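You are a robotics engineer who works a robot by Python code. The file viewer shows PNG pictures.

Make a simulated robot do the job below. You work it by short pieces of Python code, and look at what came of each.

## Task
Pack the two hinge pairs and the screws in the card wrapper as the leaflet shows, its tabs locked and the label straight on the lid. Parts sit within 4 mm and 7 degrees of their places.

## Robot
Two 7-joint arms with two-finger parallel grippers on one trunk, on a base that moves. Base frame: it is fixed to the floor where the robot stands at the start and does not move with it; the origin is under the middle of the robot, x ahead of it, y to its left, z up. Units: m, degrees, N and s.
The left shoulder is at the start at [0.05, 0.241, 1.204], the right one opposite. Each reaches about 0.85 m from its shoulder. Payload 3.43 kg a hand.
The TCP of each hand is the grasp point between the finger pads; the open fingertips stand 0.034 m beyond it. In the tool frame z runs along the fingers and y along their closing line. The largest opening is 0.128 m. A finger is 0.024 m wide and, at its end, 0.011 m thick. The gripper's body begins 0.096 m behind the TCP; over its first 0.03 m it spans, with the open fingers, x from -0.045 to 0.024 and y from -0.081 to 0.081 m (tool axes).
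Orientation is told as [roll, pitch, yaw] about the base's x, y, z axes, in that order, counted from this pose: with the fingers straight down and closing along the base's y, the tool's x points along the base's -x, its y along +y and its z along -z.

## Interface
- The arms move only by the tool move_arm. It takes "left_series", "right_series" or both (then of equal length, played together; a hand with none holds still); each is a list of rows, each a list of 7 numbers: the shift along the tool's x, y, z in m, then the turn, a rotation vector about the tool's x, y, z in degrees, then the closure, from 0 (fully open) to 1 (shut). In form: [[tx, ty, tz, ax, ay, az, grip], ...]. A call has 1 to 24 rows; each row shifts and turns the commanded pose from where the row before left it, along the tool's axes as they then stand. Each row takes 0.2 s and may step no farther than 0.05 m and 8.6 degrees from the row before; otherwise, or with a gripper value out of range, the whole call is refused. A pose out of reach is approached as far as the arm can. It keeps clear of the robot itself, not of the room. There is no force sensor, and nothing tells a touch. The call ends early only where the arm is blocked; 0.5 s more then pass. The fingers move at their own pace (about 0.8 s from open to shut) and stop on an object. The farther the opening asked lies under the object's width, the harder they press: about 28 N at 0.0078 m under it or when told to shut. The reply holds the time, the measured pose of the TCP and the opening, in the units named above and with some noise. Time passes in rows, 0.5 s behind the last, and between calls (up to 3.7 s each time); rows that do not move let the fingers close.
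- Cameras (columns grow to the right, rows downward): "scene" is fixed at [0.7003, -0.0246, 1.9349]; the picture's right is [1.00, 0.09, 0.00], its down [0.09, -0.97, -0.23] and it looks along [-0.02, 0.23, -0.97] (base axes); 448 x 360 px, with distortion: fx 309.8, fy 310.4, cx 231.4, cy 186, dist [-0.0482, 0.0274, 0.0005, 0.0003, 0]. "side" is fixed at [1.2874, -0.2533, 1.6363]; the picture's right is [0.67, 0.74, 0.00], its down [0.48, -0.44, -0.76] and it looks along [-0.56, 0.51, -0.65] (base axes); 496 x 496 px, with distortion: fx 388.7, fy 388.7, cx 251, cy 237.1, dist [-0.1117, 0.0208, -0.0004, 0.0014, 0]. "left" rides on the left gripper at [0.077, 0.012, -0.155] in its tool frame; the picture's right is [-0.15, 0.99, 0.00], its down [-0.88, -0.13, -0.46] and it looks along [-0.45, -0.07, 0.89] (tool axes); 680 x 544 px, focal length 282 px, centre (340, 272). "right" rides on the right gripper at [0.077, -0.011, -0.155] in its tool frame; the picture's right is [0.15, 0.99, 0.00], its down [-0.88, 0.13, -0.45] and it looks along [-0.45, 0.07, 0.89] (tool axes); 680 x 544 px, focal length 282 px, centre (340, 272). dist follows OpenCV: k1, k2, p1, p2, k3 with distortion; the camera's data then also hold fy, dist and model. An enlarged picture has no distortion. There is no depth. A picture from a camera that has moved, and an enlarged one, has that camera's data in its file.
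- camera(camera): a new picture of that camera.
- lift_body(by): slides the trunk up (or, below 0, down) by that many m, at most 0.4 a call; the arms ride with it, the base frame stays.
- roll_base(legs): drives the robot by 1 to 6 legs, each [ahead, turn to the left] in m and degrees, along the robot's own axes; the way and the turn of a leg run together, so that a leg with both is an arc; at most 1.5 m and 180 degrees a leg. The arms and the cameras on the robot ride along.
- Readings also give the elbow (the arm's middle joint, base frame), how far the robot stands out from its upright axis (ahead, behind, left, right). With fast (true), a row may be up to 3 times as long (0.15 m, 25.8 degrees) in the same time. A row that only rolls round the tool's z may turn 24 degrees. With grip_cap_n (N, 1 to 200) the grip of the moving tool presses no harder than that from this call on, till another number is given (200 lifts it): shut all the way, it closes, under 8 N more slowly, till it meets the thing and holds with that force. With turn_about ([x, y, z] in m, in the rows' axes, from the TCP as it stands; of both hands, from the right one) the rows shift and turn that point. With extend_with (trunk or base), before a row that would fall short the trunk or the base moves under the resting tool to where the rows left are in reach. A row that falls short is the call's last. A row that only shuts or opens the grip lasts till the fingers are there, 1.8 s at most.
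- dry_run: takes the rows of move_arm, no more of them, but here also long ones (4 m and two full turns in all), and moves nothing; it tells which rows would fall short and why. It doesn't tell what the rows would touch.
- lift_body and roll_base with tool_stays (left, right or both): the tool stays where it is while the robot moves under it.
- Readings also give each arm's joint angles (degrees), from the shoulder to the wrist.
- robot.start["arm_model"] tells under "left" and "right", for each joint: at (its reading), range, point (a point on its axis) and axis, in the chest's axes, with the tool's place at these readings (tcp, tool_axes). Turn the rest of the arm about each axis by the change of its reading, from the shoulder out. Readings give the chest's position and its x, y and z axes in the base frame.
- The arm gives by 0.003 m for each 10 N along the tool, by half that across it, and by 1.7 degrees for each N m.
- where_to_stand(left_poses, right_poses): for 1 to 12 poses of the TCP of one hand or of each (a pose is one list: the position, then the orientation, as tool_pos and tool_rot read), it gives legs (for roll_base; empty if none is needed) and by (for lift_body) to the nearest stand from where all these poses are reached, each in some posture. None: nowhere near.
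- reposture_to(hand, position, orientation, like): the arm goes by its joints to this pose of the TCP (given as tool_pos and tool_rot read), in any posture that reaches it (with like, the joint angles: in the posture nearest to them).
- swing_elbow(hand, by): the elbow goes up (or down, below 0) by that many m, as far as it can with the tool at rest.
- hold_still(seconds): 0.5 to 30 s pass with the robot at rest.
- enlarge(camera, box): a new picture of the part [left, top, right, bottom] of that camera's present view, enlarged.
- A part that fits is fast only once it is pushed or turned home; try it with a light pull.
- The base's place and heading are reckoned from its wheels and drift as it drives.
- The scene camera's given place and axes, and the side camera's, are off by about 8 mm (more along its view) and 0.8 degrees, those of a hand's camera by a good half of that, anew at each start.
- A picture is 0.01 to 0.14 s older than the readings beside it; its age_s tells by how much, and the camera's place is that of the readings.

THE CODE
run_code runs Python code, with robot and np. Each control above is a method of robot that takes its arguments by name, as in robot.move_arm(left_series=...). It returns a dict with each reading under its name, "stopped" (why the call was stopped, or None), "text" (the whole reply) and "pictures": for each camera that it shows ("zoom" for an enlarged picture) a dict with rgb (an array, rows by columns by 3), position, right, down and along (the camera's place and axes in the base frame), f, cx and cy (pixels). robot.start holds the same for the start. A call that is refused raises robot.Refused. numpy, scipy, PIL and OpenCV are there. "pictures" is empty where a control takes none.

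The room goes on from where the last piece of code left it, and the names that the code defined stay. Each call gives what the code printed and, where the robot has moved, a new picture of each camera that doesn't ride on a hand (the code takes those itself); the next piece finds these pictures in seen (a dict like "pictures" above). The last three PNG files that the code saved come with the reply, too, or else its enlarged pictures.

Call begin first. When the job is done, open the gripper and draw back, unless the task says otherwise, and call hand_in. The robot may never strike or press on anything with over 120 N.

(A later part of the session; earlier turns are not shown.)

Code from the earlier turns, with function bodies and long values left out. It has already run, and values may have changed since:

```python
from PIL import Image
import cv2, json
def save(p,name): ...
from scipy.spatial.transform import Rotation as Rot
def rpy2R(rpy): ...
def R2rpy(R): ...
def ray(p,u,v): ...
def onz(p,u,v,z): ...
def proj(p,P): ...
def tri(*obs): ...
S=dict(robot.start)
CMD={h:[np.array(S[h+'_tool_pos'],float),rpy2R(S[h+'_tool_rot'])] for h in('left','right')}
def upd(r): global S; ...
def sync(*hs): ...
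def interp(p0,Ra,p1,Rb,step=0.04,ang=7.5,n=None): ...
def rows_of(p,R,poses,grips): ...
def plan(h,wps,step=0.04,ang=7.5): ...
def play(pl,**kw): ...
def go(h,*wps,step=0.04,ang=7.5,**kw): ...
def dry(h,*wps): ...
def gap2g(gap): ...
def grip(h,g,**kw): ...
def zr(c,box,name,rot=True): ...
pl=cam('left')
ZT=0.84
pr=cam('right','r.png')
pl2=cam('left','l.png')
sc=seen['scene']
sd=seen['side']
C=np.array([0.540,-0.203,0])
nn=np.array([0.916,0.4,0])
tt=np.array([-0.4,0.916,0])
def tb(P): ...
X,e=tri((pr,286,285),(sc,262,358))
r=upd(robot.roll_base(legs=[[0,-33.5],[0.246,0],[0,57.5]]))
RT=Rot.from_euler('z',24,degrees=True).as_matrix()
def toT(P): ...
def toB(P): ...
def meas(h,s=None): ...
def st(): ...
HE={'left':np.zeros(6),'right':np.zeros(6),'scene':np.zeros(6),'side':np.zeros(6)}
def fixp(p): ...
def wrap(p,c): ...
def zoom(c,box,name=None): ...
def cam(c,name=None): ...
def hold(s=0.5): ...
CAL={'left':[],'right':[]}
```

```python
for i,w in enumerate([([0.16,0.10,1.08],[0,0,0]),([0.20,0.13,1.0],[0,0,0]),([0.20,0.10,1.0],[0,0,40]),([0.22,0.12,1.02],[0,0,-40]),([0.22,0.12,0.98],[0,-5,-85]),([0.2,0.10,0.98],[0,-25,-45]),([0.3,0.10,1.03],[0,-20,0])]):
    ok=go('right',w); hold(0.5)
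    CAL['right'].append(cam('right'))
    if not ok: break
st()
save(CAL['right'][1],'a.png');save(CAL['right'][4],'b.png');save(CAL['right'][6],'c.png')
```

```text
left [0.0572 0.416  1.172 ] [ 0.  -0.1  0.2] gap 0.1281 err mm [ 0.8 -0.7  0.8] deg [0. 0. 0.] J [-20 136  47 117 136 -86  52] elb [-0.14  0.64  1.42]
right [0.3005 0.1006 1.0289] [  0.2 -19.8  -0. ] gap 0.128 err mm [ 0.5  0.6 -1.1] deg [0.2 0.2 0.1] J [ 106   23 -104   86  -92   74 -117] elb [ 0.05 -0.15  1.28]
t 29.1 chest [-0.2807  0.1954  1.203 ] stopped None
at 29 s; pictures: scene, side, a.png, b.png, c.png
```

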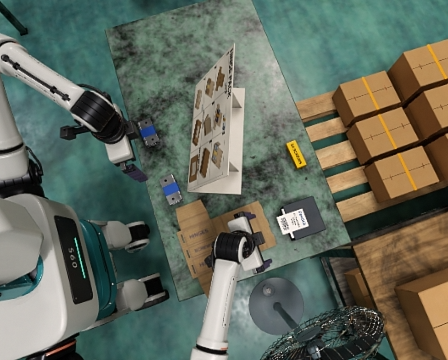

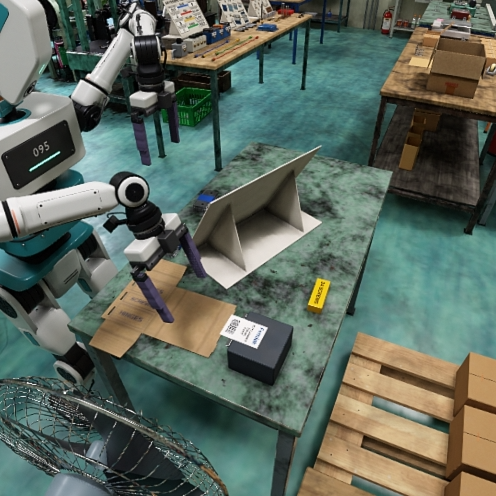

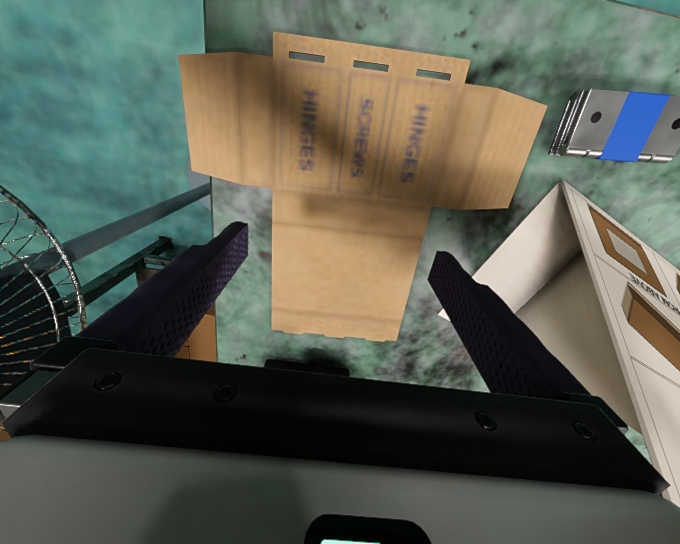

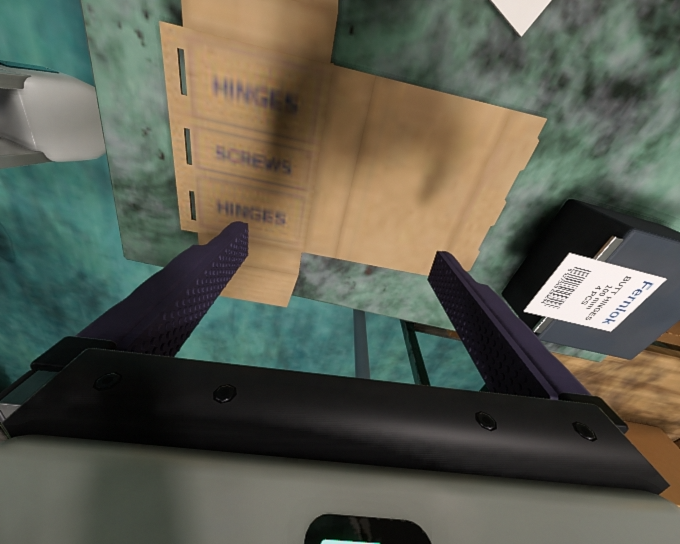

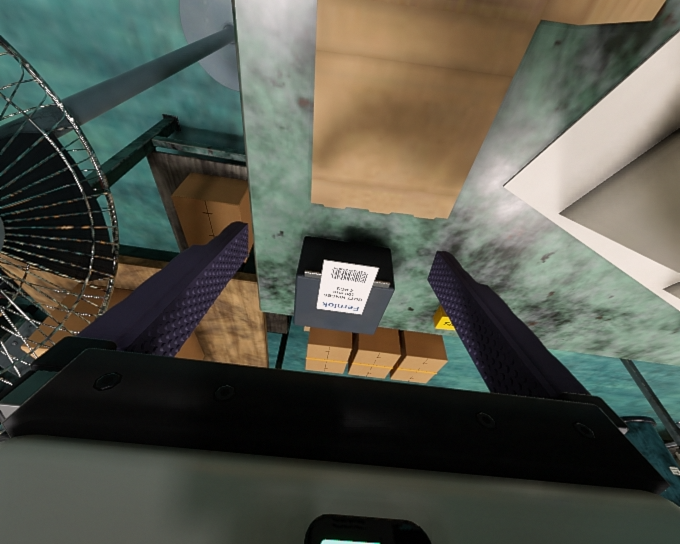

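```python
go('right',([0.08,-0.02,1.08],[0,0,0]))
ws=[([0.08,0.56,1.05],[0,0,0]),([0.09,0.42,1.02],[0,0,0]),([0.06,0.46,1.0],[0,0,-40]),([0.08,0.30,1.0],[0,0,-85]),([0.10,0.22,1.0],[0,-10,-40]),([0.08,0.45,1.02],[0,0,40])]
dry('left',*ws)
```

```text
left hand would fall short: row 4, 5, 6 (row 4: joint 1, 2 at its end (1 is at the shoulder); short by 0.005 m and 1.0 degrees; another posture of the arm reaches the last pose; with extend_with the robot looks for a place from which the rows are in reach)
at 31 s; pictures: scene, side
```

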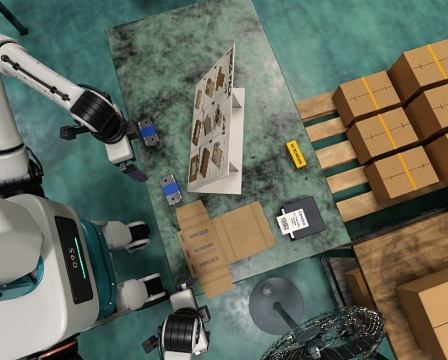

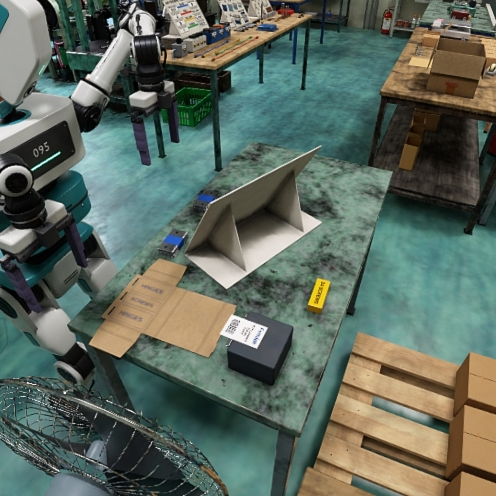

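```python
from scipy.optimize import least_squares
AM=robot.start['arm_model']
def chestT(s=None):
    s=s or S
    return toT(s['chest position']),RT.T@np.array(s['chest axes']).T
def rotm(a,th):
    K=np.array([[0,-a[2],a[1]],[a[2],0,-a[0]],[-a[1],a[0],0]]); return np.eye(3)+np.sin(th)*K+(1-np.cos(th))*K@K
_AM={h:(np.array(AM[h]['at']),np.array(AM[h]['point']),np.array([a/np.linalg.norm(a) for a in np.array(AM[h]['axis'])]),np.array(AM[h]['tcp']),np.array(AM[h]['tool_axes']).T,np.array(AM[h]['range'])) for h in('left','right')}
def fk(h,q,ch=None):
    at,P,A,tcp,TA,_=_AM[h]; R=np.eye(3);t=np.zeros(3);pts=[]
    for i in range(7):
        pts.append(R@P[i]+t)
        Ri=rotm(A[i],np.radians(q[i]-at[i])); t=t+R@(P[i]-Ri@P[i]); R=R@Ri
    cp,cR=ch or chestT()
    return cR@(R@tcp+t)+cp, cR@R@TA, np.array(pts)@cR.T+cp
for h in('left','right'):
    p,R,pts=fk(h,S[h+'_joint angles']); print(p,meas(h)[0],R2rpy(R),pts[3],pts[5])
def ik(h,p,R,q0,ch=None,w=0.0005):
    rg=_AM[h][5]; mid=rg.mean(1); half=(rg[:,1]-rg[:,0])/2; ch=ch or chestT()
    R=np.array(R,float) if np.ndim(R)==2 else rpy2R(R)
    def f(q):
        a,B,_=fk(h,q,ch)
        return np.r_[(a-p),0.2*Rot.from_matrix(B@R.T).as_rotvec(),w*10*((q-mid)/half)**5]
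    s=least_squares(f,np.clip(q0,rg[:,0]+.5,rg[:,1]-.5),bounds=(rg[:,0],rg[:,1]),x_scale=50,max_nfev=60)
    return s.x,np.linalg.norm(s.fun[:6]),np.min(np.minimum(s.x-rg[:,0],rg[:,1]-s.x))
def ikall(h,p,R,n=16,ch=None,show=True):
    rg=_AM[h][5]; rs=np.random.RandomState(0); out=[]
    for i in range(n):
        q,e,m=ik(h,np.array(p,float),R,rs.uniform(rg[:,0],rg[:,1]),ch)
        if e<0.003 and not any(np.abs(q-o[0]).max()<25 for o in out): out.append((q,e,m))
    out.sort(key=lambda o:-o[2])
    if show:
        for q,e,m in out: print('  ',np.round(q).astype(int),'margin',round(m),'elb',np.round(fk(h,q,ch)[2][3],2))
    return out
import time; t0=time.time()
for w in [([0.07,0.626,0.88],[0,0,0]),([0.09,0.39,0.88],[0,0,0]),([0.13,0.2,0.88],[0,0,-90]),([0.13,0.2,0.88],[0,0,90])]:
    print(w); ikall('left',*w)
print(time.time()-t0)
```

```text
[0.0564 0.4164 1.1716] [0.0571 0.4159 1.1721] [-0.0599 -0.0195  0.1799] [-0.1413  0.643   1.4155] [0.0564 0.4166 1.4076]
[ 0.0798 -0.0206  1.0805] [ 0.0798 -0.0199  1.0809] [-0.0602 -0.3459  0.4708] [-0.0576 -0.2875  1.2931] [ 0.0784 -0.0204  1.3165]
([0.07, 0.626, 0.88], [0, 0, 0])
   [-33 110   4 114  95 -56  28] margin 30 elb [-0.16  0.73  1.28]
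   [  66   86  -81  114  -98   77 -152] margin 20 elb [-0.2   0.74  1.19]
   [112 -11 130 114  81  50  88] margin 12 elb [0.06 0.39 1.31]
   [112 -11 130 114 -99 -50 -92] margin 12 elb [0.06 0.39 1.31]
   [  59  -23   74  114  -64 -104  -84] margin 0 elb [0.02 0.34 1.05]
   [ 60 -23  75 114 115 102  95] margin 0 elb [0.02 0.33 1.06]
   [ 128    7  147  114 -127  -27  -77] margin 0 elb [0.02 0.48 1.38]
([0.09, 0.39, 0.88], [0, 0, 0])
   [ 83  50 -99 121  78 -80  71] margin 23 elb [-0.02  0.66  1.17]
   [  84   50 -100  121 -101   79 -108] margin 23 elb [-0.02  0.66  1.17]
   [ -64  143   41  121  -87   52 -106] margin 2 elb [0.   0.61 1.3 ]
([0.13, 0.2, 0.88], [0, 0, -90])
   [  86   13 -101   95   85  -79   -7] margin 36 elb [0.07 0.49 1.18]
   [  68   13  -80   95 -111   96  169] margin 3 elb [0.05 0.49 1.09]
([0.13, 0.2, 0.88], [0, 0, 90])
   [  87   13 -102   95  -94   78   -7] margin 36 elb [0.07 0.49 1.18]
   [ 67  13 -79  95  68 -97 168] margin 4 elb [0.05 0.49 1.08]
6.610672473907471
at 31 s; pictures: none, as the robot has not moved
```

```python
def repos(h,p,R,like):
    R=np.array(R,float) if np.ndim(R)==2 else rpy2R(R)
    r=upd(robot.reposture_to(hand=h,position=[float(x) for x in toB(p)],orientation=[float(x) for x in R2rpy(RT@R)],like=[float(x) for x in like]))
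    if r['stopped']: print(r['text']); sync(h)
    else: CMD[h]=[np.array(p,float),R]
    return r
go('left',([0.03,0.55,1.15],[0,0,0]))
o=ikall('left',[0.04,0.55,1.10],[0,0,0])
q,e,m=ik('left',np.array([0.04,0.55,1.10]),[0,0,0],[100,60,-100,121,70,-95,90]); print(q,e,m)
repos('left',[0.04,0.55,1.10],[0,0,0],q); st()
```

```text
[  0 118  13 123 121 -85  35] margin 21 elb [-0.22  0.71  1.35]
   [ 132   80 -107  124  -70  106 -135] margin 9 elb [-0.18  0.74  1.25]
   [161 -20 140 123  32  59 126] margin 3 elb [-0.12  0.34  1.48]
   [ 160  -22  138  123 -145  -60  -57] margin 1 elb [-0.12  0.33  1.47]
[ 132.5837   79.9509 -107.8265  123.4905  109.7093 -105.992    44.8973] 0.00011327155645093178 9.007960647676882
left [0.041  0.55   1.1005] [-0.   0.1 -0. ] gap 0.1281 err mm [ 1.  -0.   0.5] deg [-0.   0.1 -0. ] J [ 121   81  -96  124  108 -107   46] elb [-0.17  0.74  1.24]
right [ 0.0802 -0.0202  1.0788] [-0.2 -0.1  0.4] gap 0.128 err mm [ 0.2 -0.2 -1.2] deg [-0.2 -0.1  0.4] J [ 118   55 -101  123  -70   92 -114] elb [-0.06 -0.29  1.3 ]
t 37.7 chest [-0.2807  0.1963  1.2088] stopped None
at 38 s; pictures: scene, side
```

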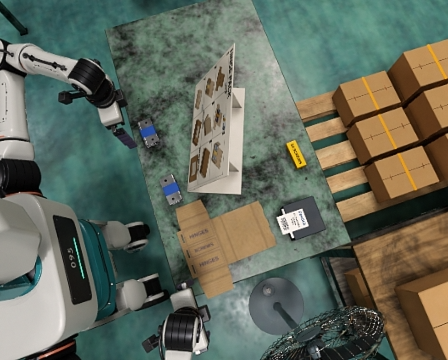

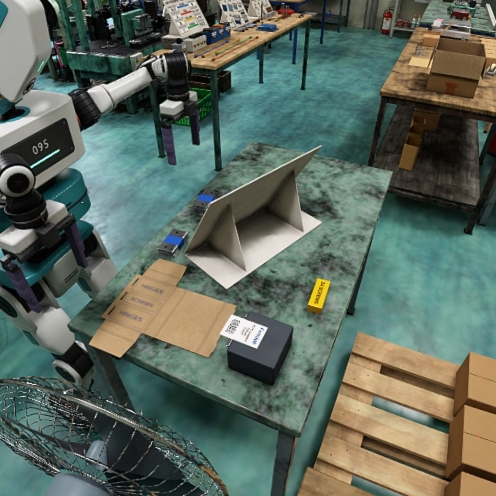

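```python
ws=[([0.12,0.62,1.0],[0,0,0]),([0.12,0.62,0.98],[0,0,45]),([0.09,0.58,0.98],[0,0,-50]),([0.09,0.42,0.98],[0,0,0]),([0.08,0.36,0.99],[0,0,-85]),([0.11,0.20,1.0],[0,0,-90]),([0.13,0.16,1.0],[0,-10,-40]),([0.14,0.16,1.03],[0,0,0])]
r=dry('left',*ws)
if 'every row' in r['text']:
    for w in ws:
        ok=go('left',w); hold(0.5); CAL['left'].append(cam('left'))
        if not ok: break
    st()
    save(CAL['left'][0],'a.png');save(CAL['left'][3],'b.png');save(CAL['left'][5],'c.png')
```

```text
every row is in reach
left [0.139  0.1599 1.0314] [-0.3 -0.1 -0.2] gap 0.1281 err mm [-1.  -0.1  1.4] deg [-0.3 -0.1 -0.2] J [101   7 -92  88 101 -89  81] elb [0.07 0.45 1.26]
right [ 0.0803 -0.0201  1.079 ] [-0.2 -0.2  0.4] gap 0.128 err mm [ 0.3 -0.1 -1. ] deg [-0.2 -0.2  0.4] J [ 119   55 -101  122  -69   92 -114] elb [-0.06 -0.29  1.29]
t 56.9 chest [-0.2816  0.1965  1.2058] stopped None
at 57 s; pictures: scene, side, a.png, b.png, c.png
```

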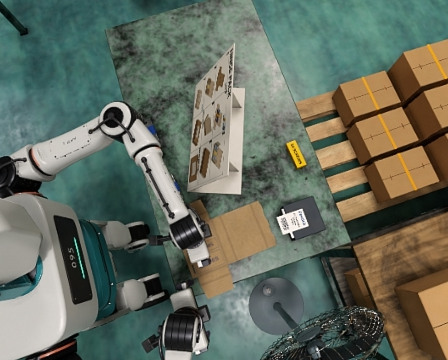

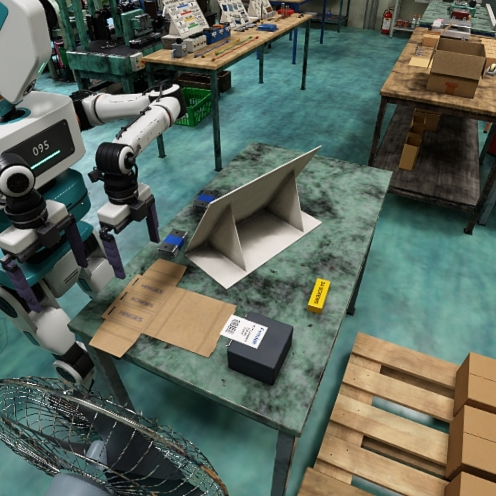

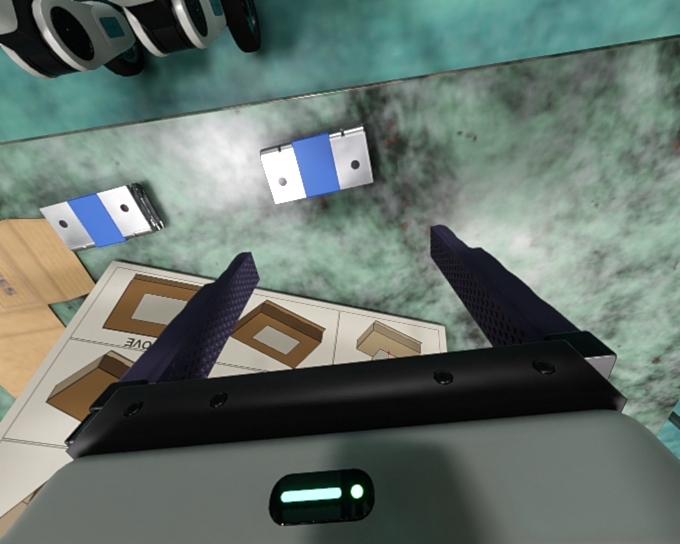

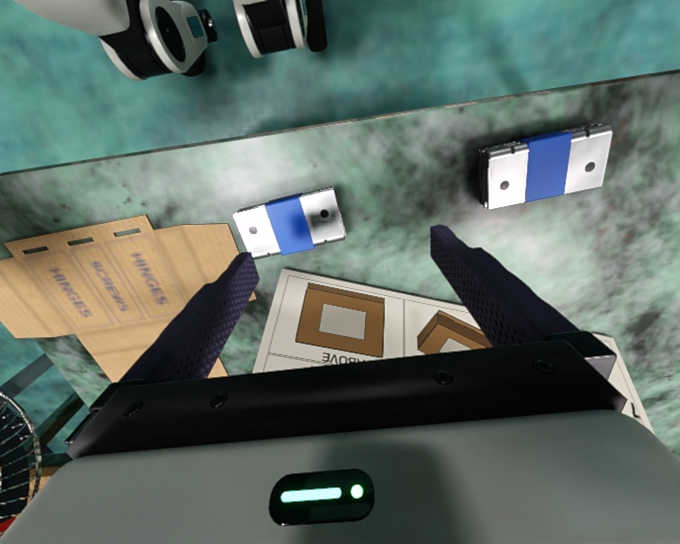

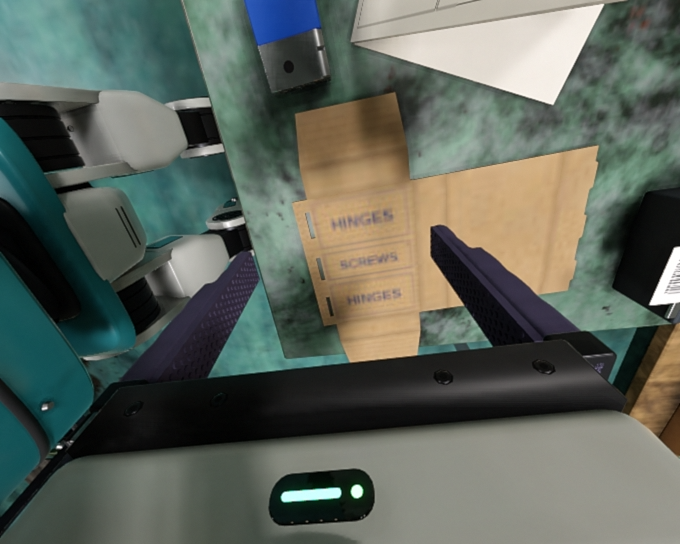

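```python
def projN(p,P):
    d=(P-p['position'])@np.array([p['right'],p['down'],p['along']]).T
    z=np.where(d[...,2]>1e-3,d[...,2],1e-3)
    x=d[...,0]/z;y=d[...,1]/z
    if p.get('dist') is not None:
        k=p['dist'];r2=x*x+y*y;f=1+k[0]*r2+k[1]*r2*r2
        x,y=x*f+2*k[2]*x*y+k[3]*(r2+2*x*x),y*f+k[2]*(r2+2*y*y)+2*k[3]*x*y
    return np.stack([p['cx']+p['f']*x,p['cy']+p.get('fy',p['f'])*y],-1)
def rect(p,z,n0,n1,t0,t1,res=0.001,img=None):
    # picture: up = +n, left = +t
    ns=np.arange(n1,n0,-res); ts=np.arange(t1,t0,-res)
    N,T=np.meshgrid(ns,ts,indexing='ij'); P=np.stack([N,T,np.full_like(N,z)],-1)
    uv=projN(p,P).astype(np.float32)
    return cv2.remap(p['rgb'] if img is None else img,uv[...,0]-0.5,uv[...,1]-0.5,cv2.INTER_LINEAR),P
def rayN(p,uv):
    x=(uv[:,0]-p['cx'])/p['f'];y=(uv[:,1]-p['cy'])/p['f']
    return p['along']+x[:,None]*p['right']+y[:,None]*p['down']
def onzN(p,uv,z):
    d=rayN(p,uv); return p['position']+d*((z-p['position'][2])/d[:,2])[:,None]
def tmask(p):
    im=cv2.GaussianBlur(p['rgb'],(5,5),0).astype(int); R,G,B=im[...,0],im[...,1],im[...,2]
    m=((G>=R-2)&(G>=B-2)&(G>25)).astype(np.uint8)*255
    if p['cam']=='left':
        cv2.fillPoly(m,[np.array([(0,544),(55,450),(120,370),(195,285),(245,245),(265,275),(215,370),(480,340),(425,255),(428,220),(490,245),(570,325),(625,350),(640,400),(680,440),(680,544)])],0)
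    else:
        cv2.fillPoly(m,[np.array([(0,544),(0,370),(70,330),(175,250),(245,215),(255,260),(185,350),(480,385),(425,275),(435,245),(500,285),(580,385),(640,400),(680,470),(680,544)])],0)
    m[:3]=0;m[:,:3]=0;m[:,-3:]=0
    return m
def matches(views,ZT,W=16,Sr=12):
    Rr=[]
    for p in views:
        im,P=rect(p,ZT,0.015,0.62,0.015,0.95); m,_=rect(p,ZT,0.015,0.62,0.015,0.95,img=tmask(p))
        g=cv2.cvtColor(im,cv2.COLOR_RGB2GRAY).astype(np.float32); g=np.log(g+15); g=cv2.GaussianBlur(g,(0,0),1.0)-cv2.GaussianBlur(g,(0,0),6)
        d=np.linalg.norm(P-p['position'],axis=-1); m=(m>250)&(d<0.55)
        Rr.append((g,cv2.erode(m.astype(np.uint8),np.ones((2*W+5,2*W+5),np.uint8))))
    out=[]
    for i in range(len(views)):
        for j in range(i+1,len(views)):
            mm=Rr[i][1]&Rr[j][1]; a=[];b=[]
            for y in range(W+Sr,mm.shape[0]-W-Sr,14):
                for x in range(W+Sr,mm.shape[1]-W-Sr,14):
                    if not mm[y,x]: continue
                    c=cv2.matchTemplate(Rr[j][0][y-W-Sr:y+W+Sr+1,x-W-Sr:x+W+Sr+1],Rr[i][0][y-W:y+W+1,x-W:x+W+1],cv2.TM_CCOEFF_NORMED)
                    v,u=np.unravel_index(c.argmax(),c.shape)
                    if c[v,u]<0.8 or min(u,v)==0 or max(u,v)==2*Sr: continue
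                    du=0.5*(c[v,u-1]-c[v,u+1])/(c[v,u-1]-2*c[v,u]+c[v,u+1]);dv=0.5*(c[v-1,u]-c[v+1,u])/(c[v-1,u]-2*c[v,u]+c[v+1,u])
                    a.append(P[y,x]);b.append(P[y,x]-0.001*np.array([v+dv-Sr,u+du-Sr,0]))
            if len(a)>=3: out.append((i,j,projN(views[i],np.array(a)),projN(views[j],np.array(b))))
    return out
views=CAL['left']+CAL['right']
for it in range(2):
    M=matches(views,ZT); print(len(M),sum(len(m[2]) for m in M))
    def f(x):
        HE['left']=x[:6].copy();HE['right']=x[6:12].copy()
        for p in views: fixp(p)
        return np.concatenate([(onzN(views[i],a,x[12])-onzN(views[j],b,x[12]))[:,:2].ravel()*1000/max(1,len(a)/20)**.5 for i,j,a,b in M]+[x[:3]/.005,x[3:6]/.008,x[6:9]/.005,x[9:12]/.008])
    x0=np.r_[HE['left'],HE['right'],ZT]; print('before',np.sqrt(np.mean(f(x0)**2)))
    s=least_squares(f,x0,loss='soft_l1',f_scale=0.5,x_scale=0.001); print('after',np.sqrt(np.mean(f(s.x)**2)),s.x); ZT=s.x[12]
```

```text
51 1155
before 3.8149045008358686
after 0.8269781401548768 [-0.0007 -0.0057 -0.0037 -0.0102 -0.001   0.0023  0.0026 -0.0008  0.0044 -0.0004 -0.012  -0.009   0.8499]
70 1401
before 1.082062502826671
after 0.9684614346349427 [-0.0014 -0.0071 -0.0037 -0.0135  0.      0.0027  0.0029 -0.0006  0.0047 -0.0002 -0.0142 -0.0079  0.8502]
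at 57 s; pictures: none, as the robot has not moved
```

```python
for it in range(2):
    M2=[]
    for i,j,a,b in M:
        e=np.linalg.norm((onzN(views[i],a,ZT)-onzN(views[j],b,ZT))[:,:2],axis=1)*1000
        k=e<1.8
        if k.sum()>=3: M2.append((i,j,a[k],b[k]))
    Mo=M;M=M2
    s=least_squares(f,s.x,loss='soft_l1',f_scale=0.3,x_scale=0.001); print('after',np.sqrt(np.mean(f(s.x)**2)),s.x); ZT=s.x[12];M=Mo
print(sum(len(m[2]) for m in M2))
print([(i,j,len(a),np.round(np.median((onzN(views[i],a,ZT)-onzN(views[j],b,ZT))[:,:2],0)*1000,1).tolist()) for i,j,a,b in M2 if len(a)>8])
from PIL import ImageDraw
def top(p,z,n0,n1,t0,t1,res,name=None,grid=0.02,pts=()):
    im,P=rect(p,z,n0,n1,t0,t1,res); I=Image.fromarray(im); d=ImageDraw.Draw(I)
    if grid:
        for n in np.arange(np.ceil(n0/grid)*grid,n1,grid):
            y=(n1-n)/res; d.line([(0,y),(8,y)],fill=(255,255,0)); d.text((10,y-5),'%d'%round(n*1000),fill=(255,255,0))
        for t in np.arange(np.ceil(t0/grid)*grid,t1,grid):
            x=(t1-t)/res; d.line([(x,0),(x,8)],fill=(255,255,0)); d.text((x-8,10),'%d'%round(t*1000),fill=(255,255,0))
    for poly in pts:
        q=[((t1-a[1])/res,(n1-a[0])/res) for a in poly]; d.line(q+[q[0]],fill=(255,0,0))
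    if name: I.save(name)
    return I
top(CAL['right'][1],ZT+0.002,0.0,0.42,-0.06,0.36,0.0005,'a.png');top(CAL['left'][5],ZT+0.002,0.0,0.42,-0.06,0.36,0.0005,'b.png')
```

```text
after 0.5190962211084827 [-0.0015 -0.0063 -0.0043 -0.012   0.001   0.0018  0.0033  0.0009  0.0036  0.0014 -0.016  -0.0078  0.851 ]
after 0.5271490819108939 [-0.0014 -0.0062 -0.0045 -0.012   0.0009  0.0013  0.0034  0.0014  0.0034  0.0019 -0.0163 -0.0079  0.8512]
1047
[(0, 1, 81, [-1.0, -0.2]), (0, 2, 95, [-0.3, -1.3]), (0, 3, 18, [-0.9, -0.0]), (0, 4, 15, [-0.4, 0.1]), (0, 7, 11, [0.2, 0.6]), (1, 2, 74, [0.2, -0.7]), (1, 3, 18, [-0.2, 0.1]), (1, 4, 15, [0.1, 0.1]), (1, 7, 14, [0.7, 0.4]), (2, 3, 57, [-1.0, -0.1]), (2, 4, 26, [0.2, -0.0]), (2, 7, 23, [0.8, 0.4]), (3, 4, 36, [0.1, 0.0]), (3, 7, 24, [0.8, 0.5]), (3, 8, 11, [-0.0, -0.3]), (4, 7, 31, [0.6, 0.4]), (4, 8, 9, [-0.2, -0.5]), (5, 7, 9, [0.9, -0.3]), (5, 8, 21, [0.4, -0.1]), (5, 9, 21, [0.5, -0.6]), (5, 10, 9, [-0.2, -1.5]), (5, 11, 16, [0.1, -0.7]), (5, 12, 15, [0.8, -0.4]), (5, 13, 23, [0.5, -0.5]), (5, 14, 11, [0.1, -0.9]), (7, 8, 11, [-0.8, -0.9]), (8, 9, 30, [0.1, -0.5]), (8, 11, 12, [-0.3, -0.4]), (8, 12, 23, [0.5, -0.3]), (8, 13, 24, [0.2, -0.4]), (8, 14, 9, [-0.7, -0.6]), (9, 11, 17, [-0.5, 0.2]), (9, 12, 22, [0.3, 0.3]), (9, 13, 25, [-0.0, 0.2]), (9, 14, 9, [-0.5, 0.1]), (11, 12, 12, [0.5, -0.0]), (11, 13, 30, [0.2, -0.1]), (11, 14, 23, [-0.9, 0.2]), (12, 13, 39, [-0.5, -0.1]), (13, 14, 12, [-0.9, -0.3])]
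at 57 s; pictures: a.png, b.png
```

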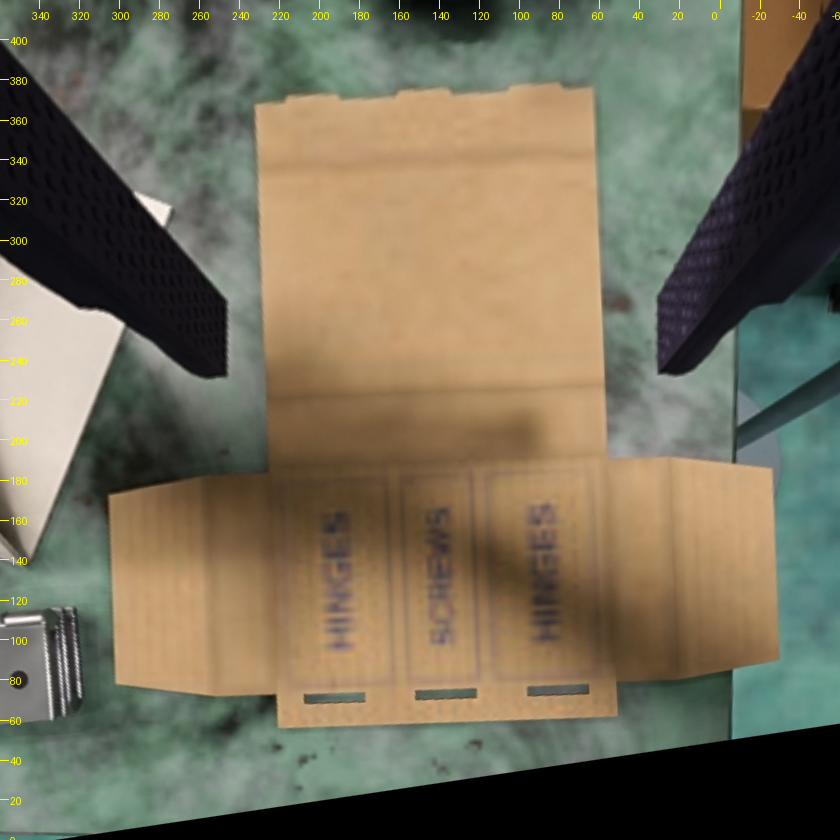

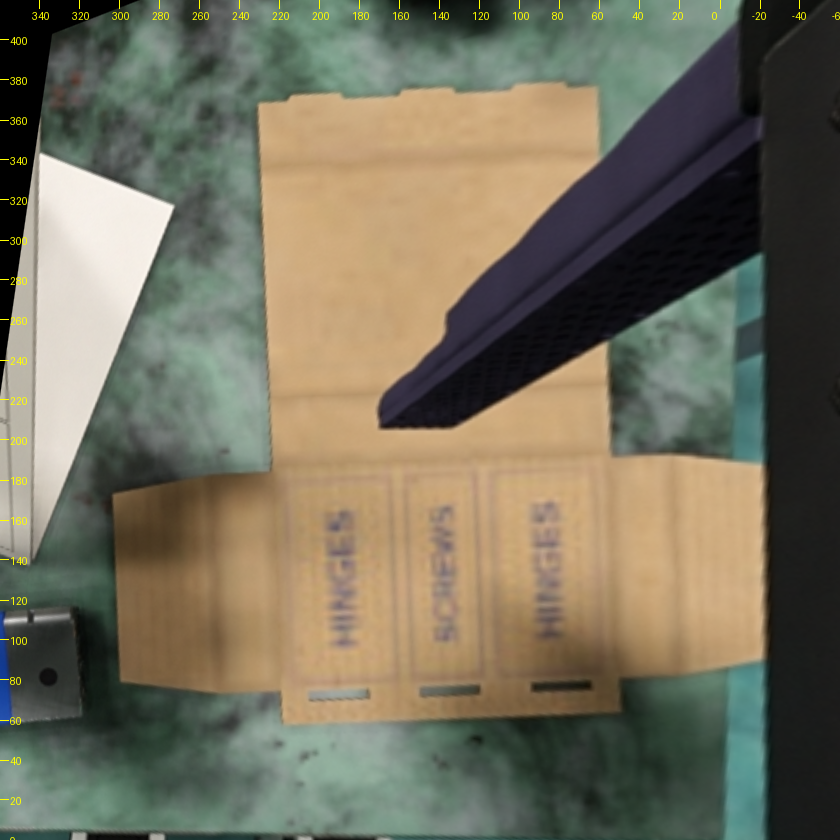

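```python
go('left',([0.06,0.30,1.0],[0,0,0]))
hold(0.5)
pa=cam('left','a.png')
def zat(c,p,P,half,name=None):
    u,v=proj(p,P); H,W=p['rgb'].shape[:2]; hw=half;hh=half*H/W
    u=np.clip(u,hw,W-hw);v=np.clip(v,hh,H-hh)
    return zoom(c,[u-hw,v-hh,u+hw,v+hh],name)
za=zat('left',pa,[0.10,0.33,ZT],75,'b.png')
zb=zat('left',pa,[0.10,0.2,ZT],75,'c.png')
```

```text
at 59 s; pictures: scene, side, a.png, b.png, c.png
```

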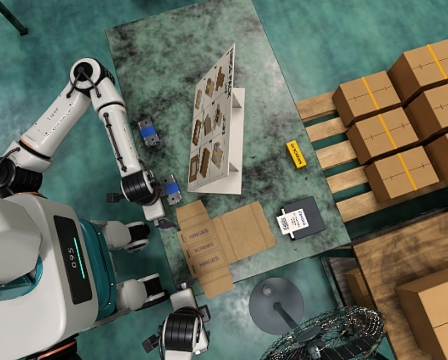

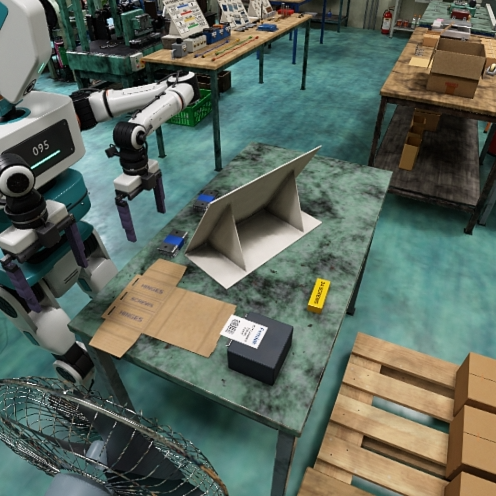

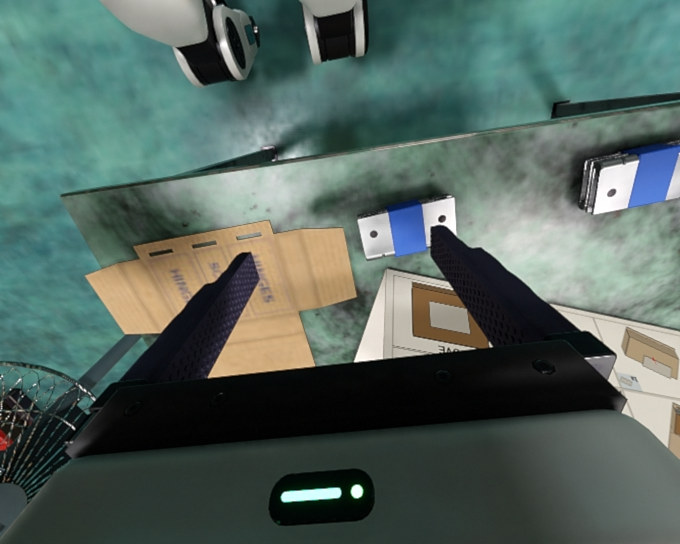

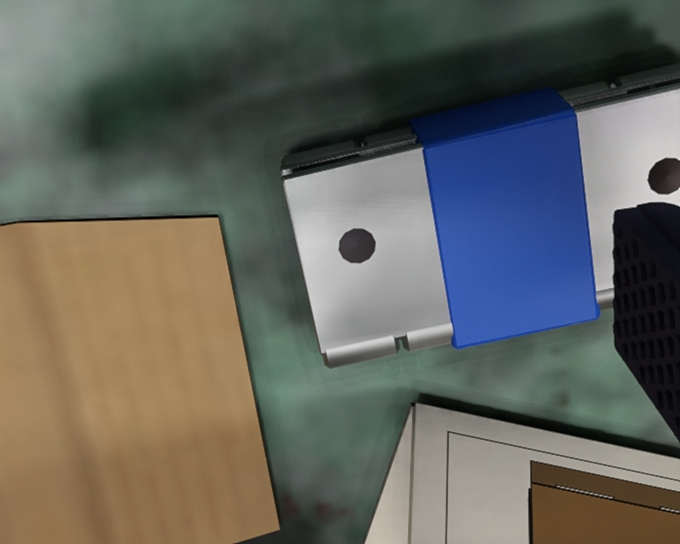

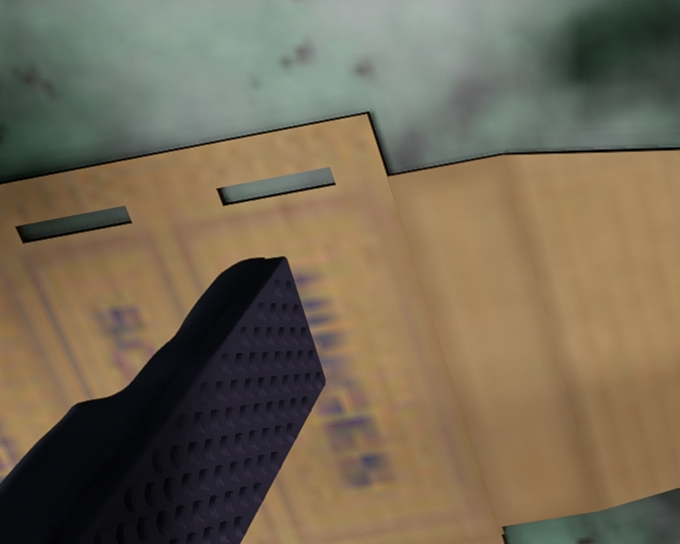

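```python
go('left',([0.05,0.50,1.03],[0,0,0]))
w=[([0.05,-0.03,1.0],[0,-30,20]),([0.05,-0.01,0.92],[0,-55,35])]
r=dry('right',*w)
if 'every row' in r['text']:
    go('right',*w); hold(0.5); st()
    pa=cam('right','a.png')
    za=zat('right',pa,[0.13,0.28,ZT],60,'b.png')
    zb=zat('right',pa,[0.33,0.12,ZT],70,'c.png')
```

```text
right hand would fall short: row 1, 2 (row 1: joint 4 at its end (1 is at the shoulder); short by 0.034 m and 14.0 degrees; the last pose is in reach with the trunk moved by -0.35 m; with extend_with the robot looks for a place from which the rows are in reach)
at 60 s; pictures: scene, side
```

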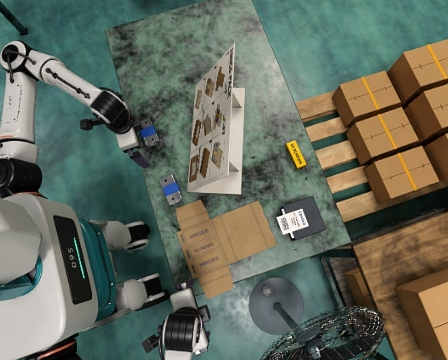

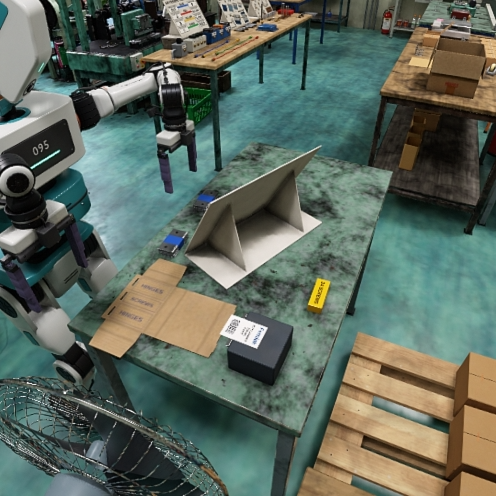

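```python
w=[([0.08,0.02,1.0],[0,-25,35]),([0.08,0.04,0.915],[0,-55,60])]
r=dry('right',*w)
if 'every row' in r['text']:
    go('right',*w); hold(0.5); st()
    pa=cam('right','a.png')
    za=zat('right',pa,[0.13,0.28,ZT],60,'b.png')
    zb=zat('right',pa,[0.33,0.12,ZT],70,'c.png')
else: ikall('right',*w[1])
```

```text
right hand would fall short: row 2 (row 2: joint 4 at its end (1 is at the shoulder); short by 0.079 m and 35.0 degrees; another posture of the arm reaches the last pose; with extend_with the robot looks for a place from which the rows are in reach)
   [ -17   25    9  134 -112   76  137] margin 10 elb [-0.29 -0.18  0.93]
   [  9  79 -43 134  74 -21 -19] margin 10 elb [-0.2  -0.35  1.14]
   [  98   79 -138  134 -136    7 -162] margin 9 elb [-0.15 -0.35  1.2 ]
at 60 s; pictures: scene, side
```

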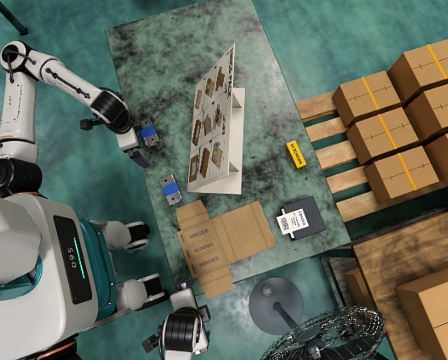

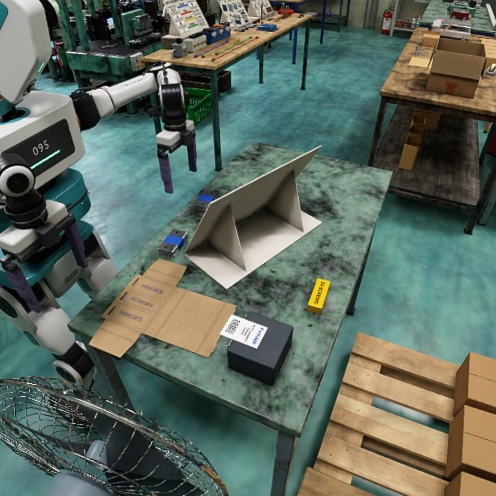

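```python
w=[([0.16,0.08,1.02],[0,-20,10]),([0.20,0.16,0.92],[0,-50,30])]
r=dry('right',*w)
if 'every row' in r['text']:
    go('right',*w); hold(0.5); st()
    pa=cam('right','a.png')
    za2=zat('right',pa,[0.13,0.27,ZT],80,'b.png')
    zb2=zat('right',pa,[0.33,0.12,ZT],80,'c.png')
else: ikall('right',*w[1])
```

```text
every row is in reach
left [0.0506 0.5018 1.0297] [-0.4 -0.2 -0.2] gap 0.1281 err mm [ 0.6  1.8 -0.3] deg [-0.4 -0.2 -0.2] J [103  76 -91 130 100 -97  54] elb [-0.14  0.73  1.23]
right [0.2    0.1613 0.9214] [ -0.3 -49.8  30. ] gap 0.128 err mm [-0.   1.3  1.4] deg [-0.3  0.1 -0.2] J [  87   35 -114  123 -162   56  -92] elb [ 0.03 -0.21  1.18]
t 63.2 chest [-0.2813  0.1938  1.205 ] stopped None
at 63 s; pictures: scene, side, a.png, b.png, c.png
```

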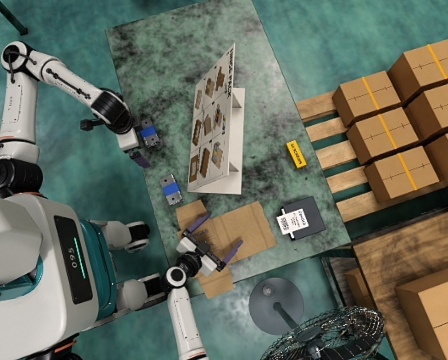

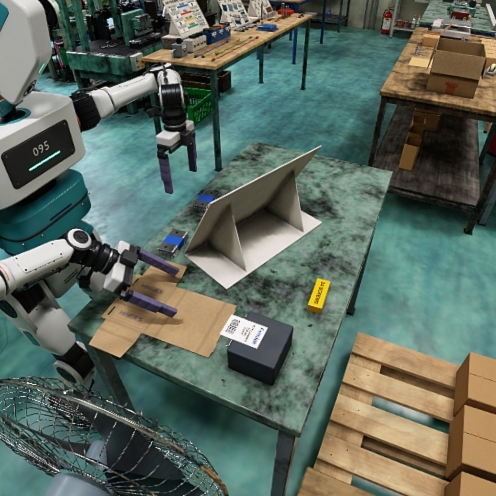

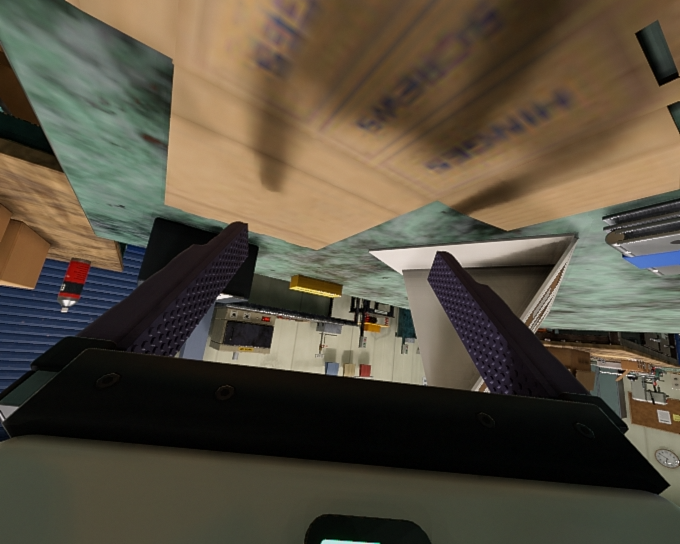

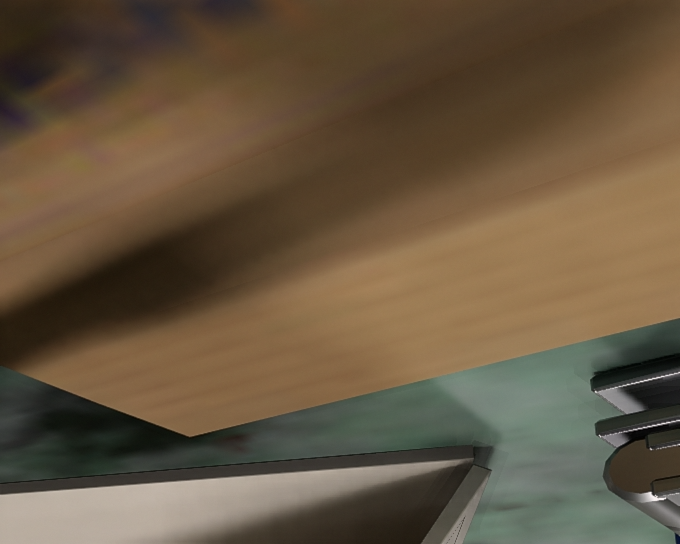

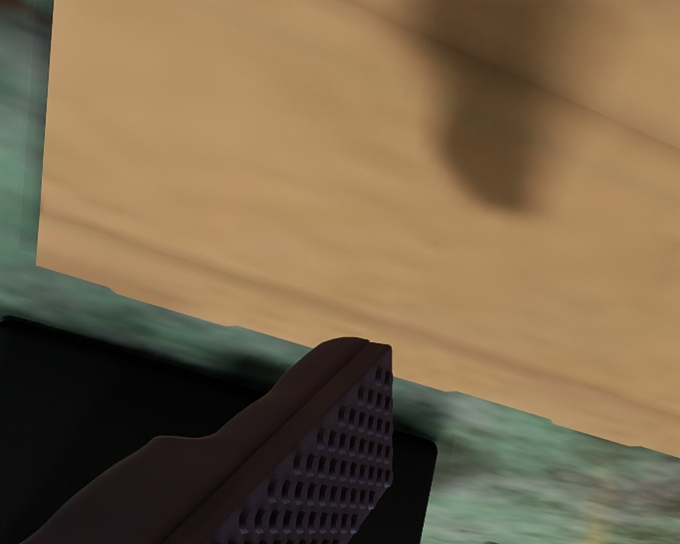

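```python
print('Lflap far corner',tri((za2,191,436),(za,280,530)))
r1=CAL['right'][1]; r6=CAL['right'][6]; r4=CAL['right'][4]
print('Lflap far corner',tri((za2,191,436),(r1,508,208)))
print('lid R corner',tri((zb2,37,265),(r1,271,331),(r6,311,203)))
print('lid L corner',tri((pa,319,249),(r1,398,340),(r6,448,219),(r4,547,118)))
print('inner corner L',tri((pa,439,201),(r1,431,207),(r4,331,64)))
print('leaflet base corner',tri((pa,369,251),(r6,502,185),(r4,522,36)))
zs=zat('right',pa,[0.555,0.371,ZT+0.01],50,'a.png')
go('right',([0.2,0.1,1.02],[0,-20,0]))
sdT=wrap(seen['side'],'side'); scT=wrap(seen['scene'],'scene')
top(CAL['left'][0],ZT+0.028,0.0,0.2,0.53,0.73,0.0003,'b.png');top(CAL['left'][3],ZT+0.028,0.0,0.2,0.28,0.48,0.0003,'c.png')
```

```text
Lflap far corner (array([0.1703, 0.3048, 0.8571]), [0.0014, 0.0014])
Lflap far corner (array([0.1709, 0.3052, 0.8557]), [0.0015, 0.0015])
lid R corner (array([0.3751, 0.0636, 0.8558]), [0.0005, 0.0012, 0.0012])
lid L corner (array([0.3665, 0.2335, 0.854 ]), [0.0015, 0.0012, 0.0019, 0.0013])
inner corner L (array([0.1822, 0.2259, 0.8559]), [0.0031, 0.0023, 0.0008])
leaflet base corner (array([0.3158, 0.2743, 0.8539]), [0.0017, 0.0021, 0.0009])
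at 65 s; pictures: scene, side, a.png, b.png, c.png
```

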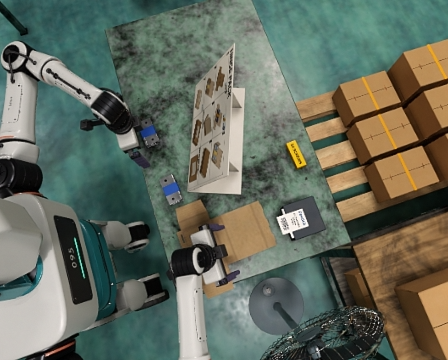

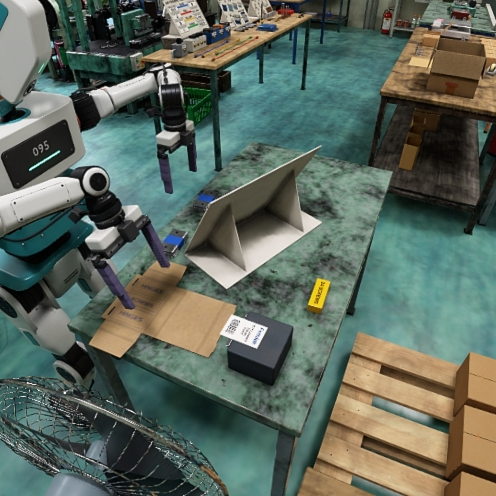

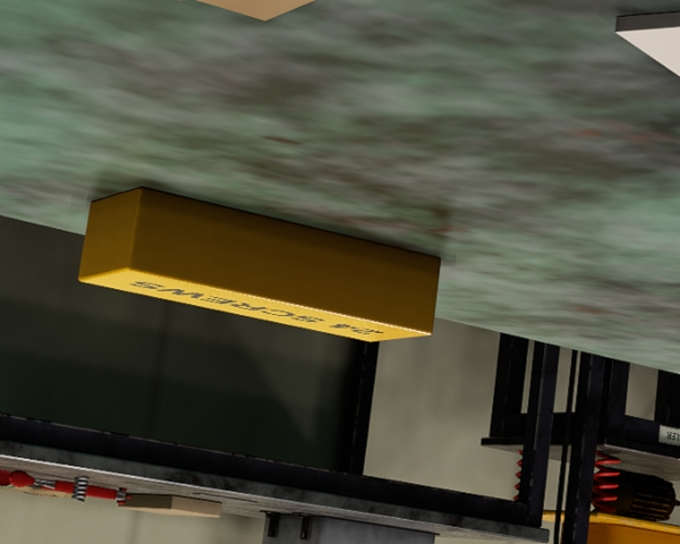

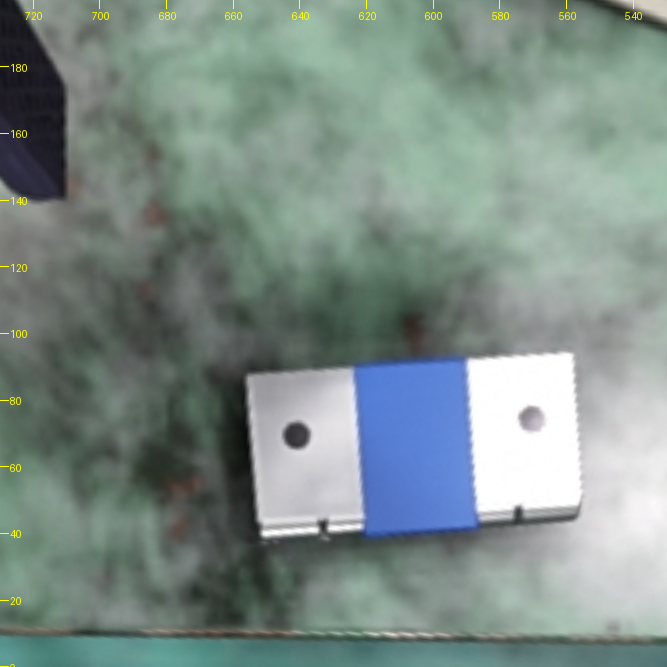

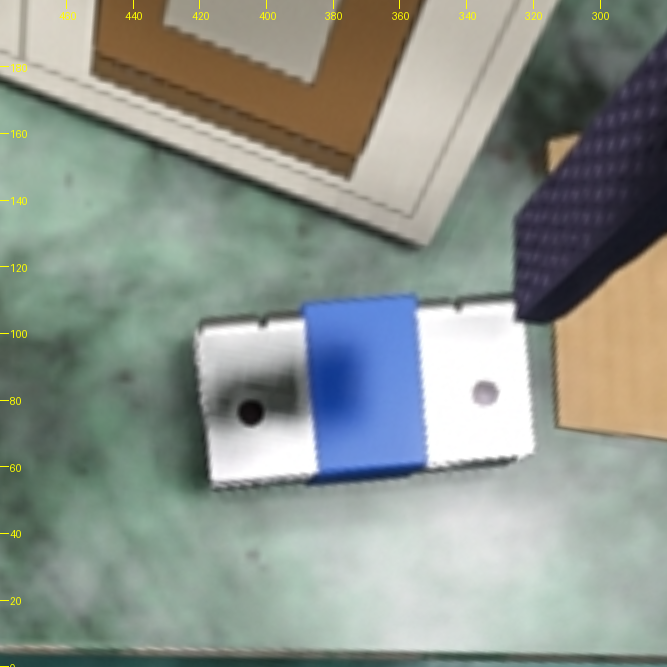

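```python
for uv in [(91,200),(142,187),(441,258)]: print(onz(zs,*uv,ZT))
b0=onz(zs,142,187,ZT); o,d=ray(zs,130,268); s_=np.linalg.norm((b0-o)[:2])/np.linalg.norm(d[:2]); print('top',o+d*s_)
L=CAL['left']
print(tri((L[0],355,164),(L[3],589,167)),tri((L[0],283,182),(L[3],505,185)))
print(tri((L[0],124,208),(L[3],324,213)),tri((L[0],63,224),(L[3],253,230),(L[5],289,67),(za,357,245)))
for pitch in(-30,-45,-55):
  for dx in (0,0.05):
    cp,cR=chestT(); ch=(cp+[dx,0,0],cR)
    print(pitch,dx); ikall('right',[0.54,0.36,0.88],[0,pitch,0],n=6,ch=ch)
```

```text
[0.583  0.2961 0.8512]
[0.549  0.2963 0.8512]
[0.5416 0.3957 0.8512]
top [0.5488 0.2967 0.8747]
(array([0.0701, 0.6409, 0.8746]), [0.0008, 0.0008]) (array([0.0755, 0.5699, 0.8748]), [0.0002, 0.0002])
(array([0.0767, 0.404 , 0.8741]), [0.0002, 0.0002]) (array([0.0837, 0.3327, 0.8738]), [0.0008, 0.0004, 0.0008, 0.0006])
-30 0
-30 0.05
-45 0
-45 0.05
-55 0
-55 0.05
at 65 s; pictures: none, as the robot has not moved
```

```python
def segd(P,a,b):
    t=np.clip((P-a)@(b-a)/((b-a)@(b-a)),0,1); return np.linalg.norm(P-(a+t[:,None]*(b-a)),axis=1).min()
u_=np.array([0.373,0.928,0]); B0=np.array([0.137,0.346,0.855]); T0=np.array([0.262,0.296,1.10])
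LEAF=np.array([B0+(T0-B0)*a+u_*b for a in np.linspace(0,1,12) for b in np.linspace(0,0.44,16)])
def clear(h,q,ch=None):
    p,R,pts=fk(h,q,ch)
    return round(segd(LEAF,pts[1],pts[3]),3),round(segd(LEAF,pts[3],pts[5]),3),round(segd(LEAF,pts[5],p),3)
def chest_at(n,t,yaw,z=1.204): return (np.array([n,t,z]),Rot.from_euler('z',yaw,degrees=True).as_matrix())
for turn,n0 in [(45,-0.28),(60,-0.28),(70,-0.28),(60,-0.26)]:
  for pitch in(-25,-40):
    ch=chest_at(n0,0.195,turn)
    q,e,m=ik('right',np.array([0.555,0.347,0.885]),[0,pitch,4],[90,20,-100,50,-90,70,-110],ch)
    print(turn,n0,pitch,np.round(q).astype(int),round(e,4),round(m),clear('right',q,ch),np.round(fk('right',q,ch)[2][3],2))
print(proj(CAL['right'][1],T0),proj(scT,T0),proj(sdT,T0))
```

```text
45 -0.28 -25 [  80   27  -93   20 -102   59 -140] 0.0005 18 (np.float64(0.144), np.float64(0.08), np.float64(0.163)) [0.21 0.17 1.15]
45 -0.28 -40 [  81   39 -104   50 -123   52 -107] 0.0 41 (np.float64(0.198), np.float64(0.088), np.float64(0.121)) [0.23 0.11 1.16]
60 -0.28 -25 [  78   63  -92   55 -109   61 -123] 0.0 49 (np.float64(0.189), np.float64(0.122), np.float64(0.163)) [0.26 0.12 1.17]
60 -0.28 -40 [  78   68  -99   71 -131   55  -99] 0.0 33 (np.float64(0.215), np.float64(0.102), np.float64(0.121)) [0.26 0.09 1.17]
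70 -0.28 -25 [  68   81  -84   66 -109   60 -121] 0.0 51 (np.float64(0.194), np.float64(0.128), np.float64(0.163)) [0.27 0.12 1.18]
70 -0.28 -40 [  63   85  -86   80 -132   54  -97] 0.0001 32 (np.float64(0.213), np.float64(0.104), np.float64(0.121)) [0.27 0.1  1.18]
60 -0.26 -25 [  78   65  -92   63 -111   62 -118] 0.0 53 (np.float64(0.204), np.float64(0.134), np.float64(0.163)) [0.28 0.11 1.17]
60 -0.26 -40 [  78   69  -99   77 -133   58  -95] 0.0001 31 (np.float64(0.223), np.float64(0.11), np.float64(0.121)) [0.28 0.08 1.17]
[700.1298 558.536 ] [222.8713 183.399 ] [206.3319 203.5815]
at 65 s; pictures: none, as the robot has not moved
```

```python
w=[([0.08,-0.05,1.06],[0,0,-20]),([-0.11,-0.27,1.06],[0,0,-65])]
r=dry('right',*w)
if 'every row' in r['text']:
    go('right',*w); st()
    r=upd(robot.roll_base(legs=[[0,65]])); sync(); st(); print(S['stands out'])
    pa=cam('right','a.png')
```

```text
every row is in reach
left [0.0492 0.5026 1.0289] [-0.4 -0.1 -0.2] gap 0.1281 err mm [-0.8  2.6 -1.1] deg [-0.4 -0.1 -0.2] J [103  76 -91 130 100 -97  54] elb [-0.14  0.73  1.23]
right [-0.1112 -0.2704  1.0614] [  0.    0.2 -64.9] gap 0.128 err mm [-1.2 -0.4  1.4] deg [0.2 0.1 0.1] J [ 104  124  -76  135  -77  114 -102] elb [-0.38 -0.31  1.17]
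t 68.0 chest [-0.2812  0.1953  1.2057] stopped None
left [-0.4277  0.622   1.0304] [-0.2 -0.1 66.3] gap 0.1281 err mm [0. 0. 0.] deg [0. 0. 0.] J [103  76 -91 130 100 -97  54] elb [-0.72  0.54  1.22]
right [0.2141 0.1626 1.0611] [-0.1  0.1  1.1] gap 0.128 err mm [0. 0. 0.] deg [0. 0. 0.] J [ 104  123  -76  135  -76  114 -101] elb [ 0.14 -0.1   1.17]
t 71.3 chest [-0.2813  0.196   1.2047] stopped None
[0.379, 0.28, 0.599, 0.572]
at 71 s; pictures: scene, side, a.png
```

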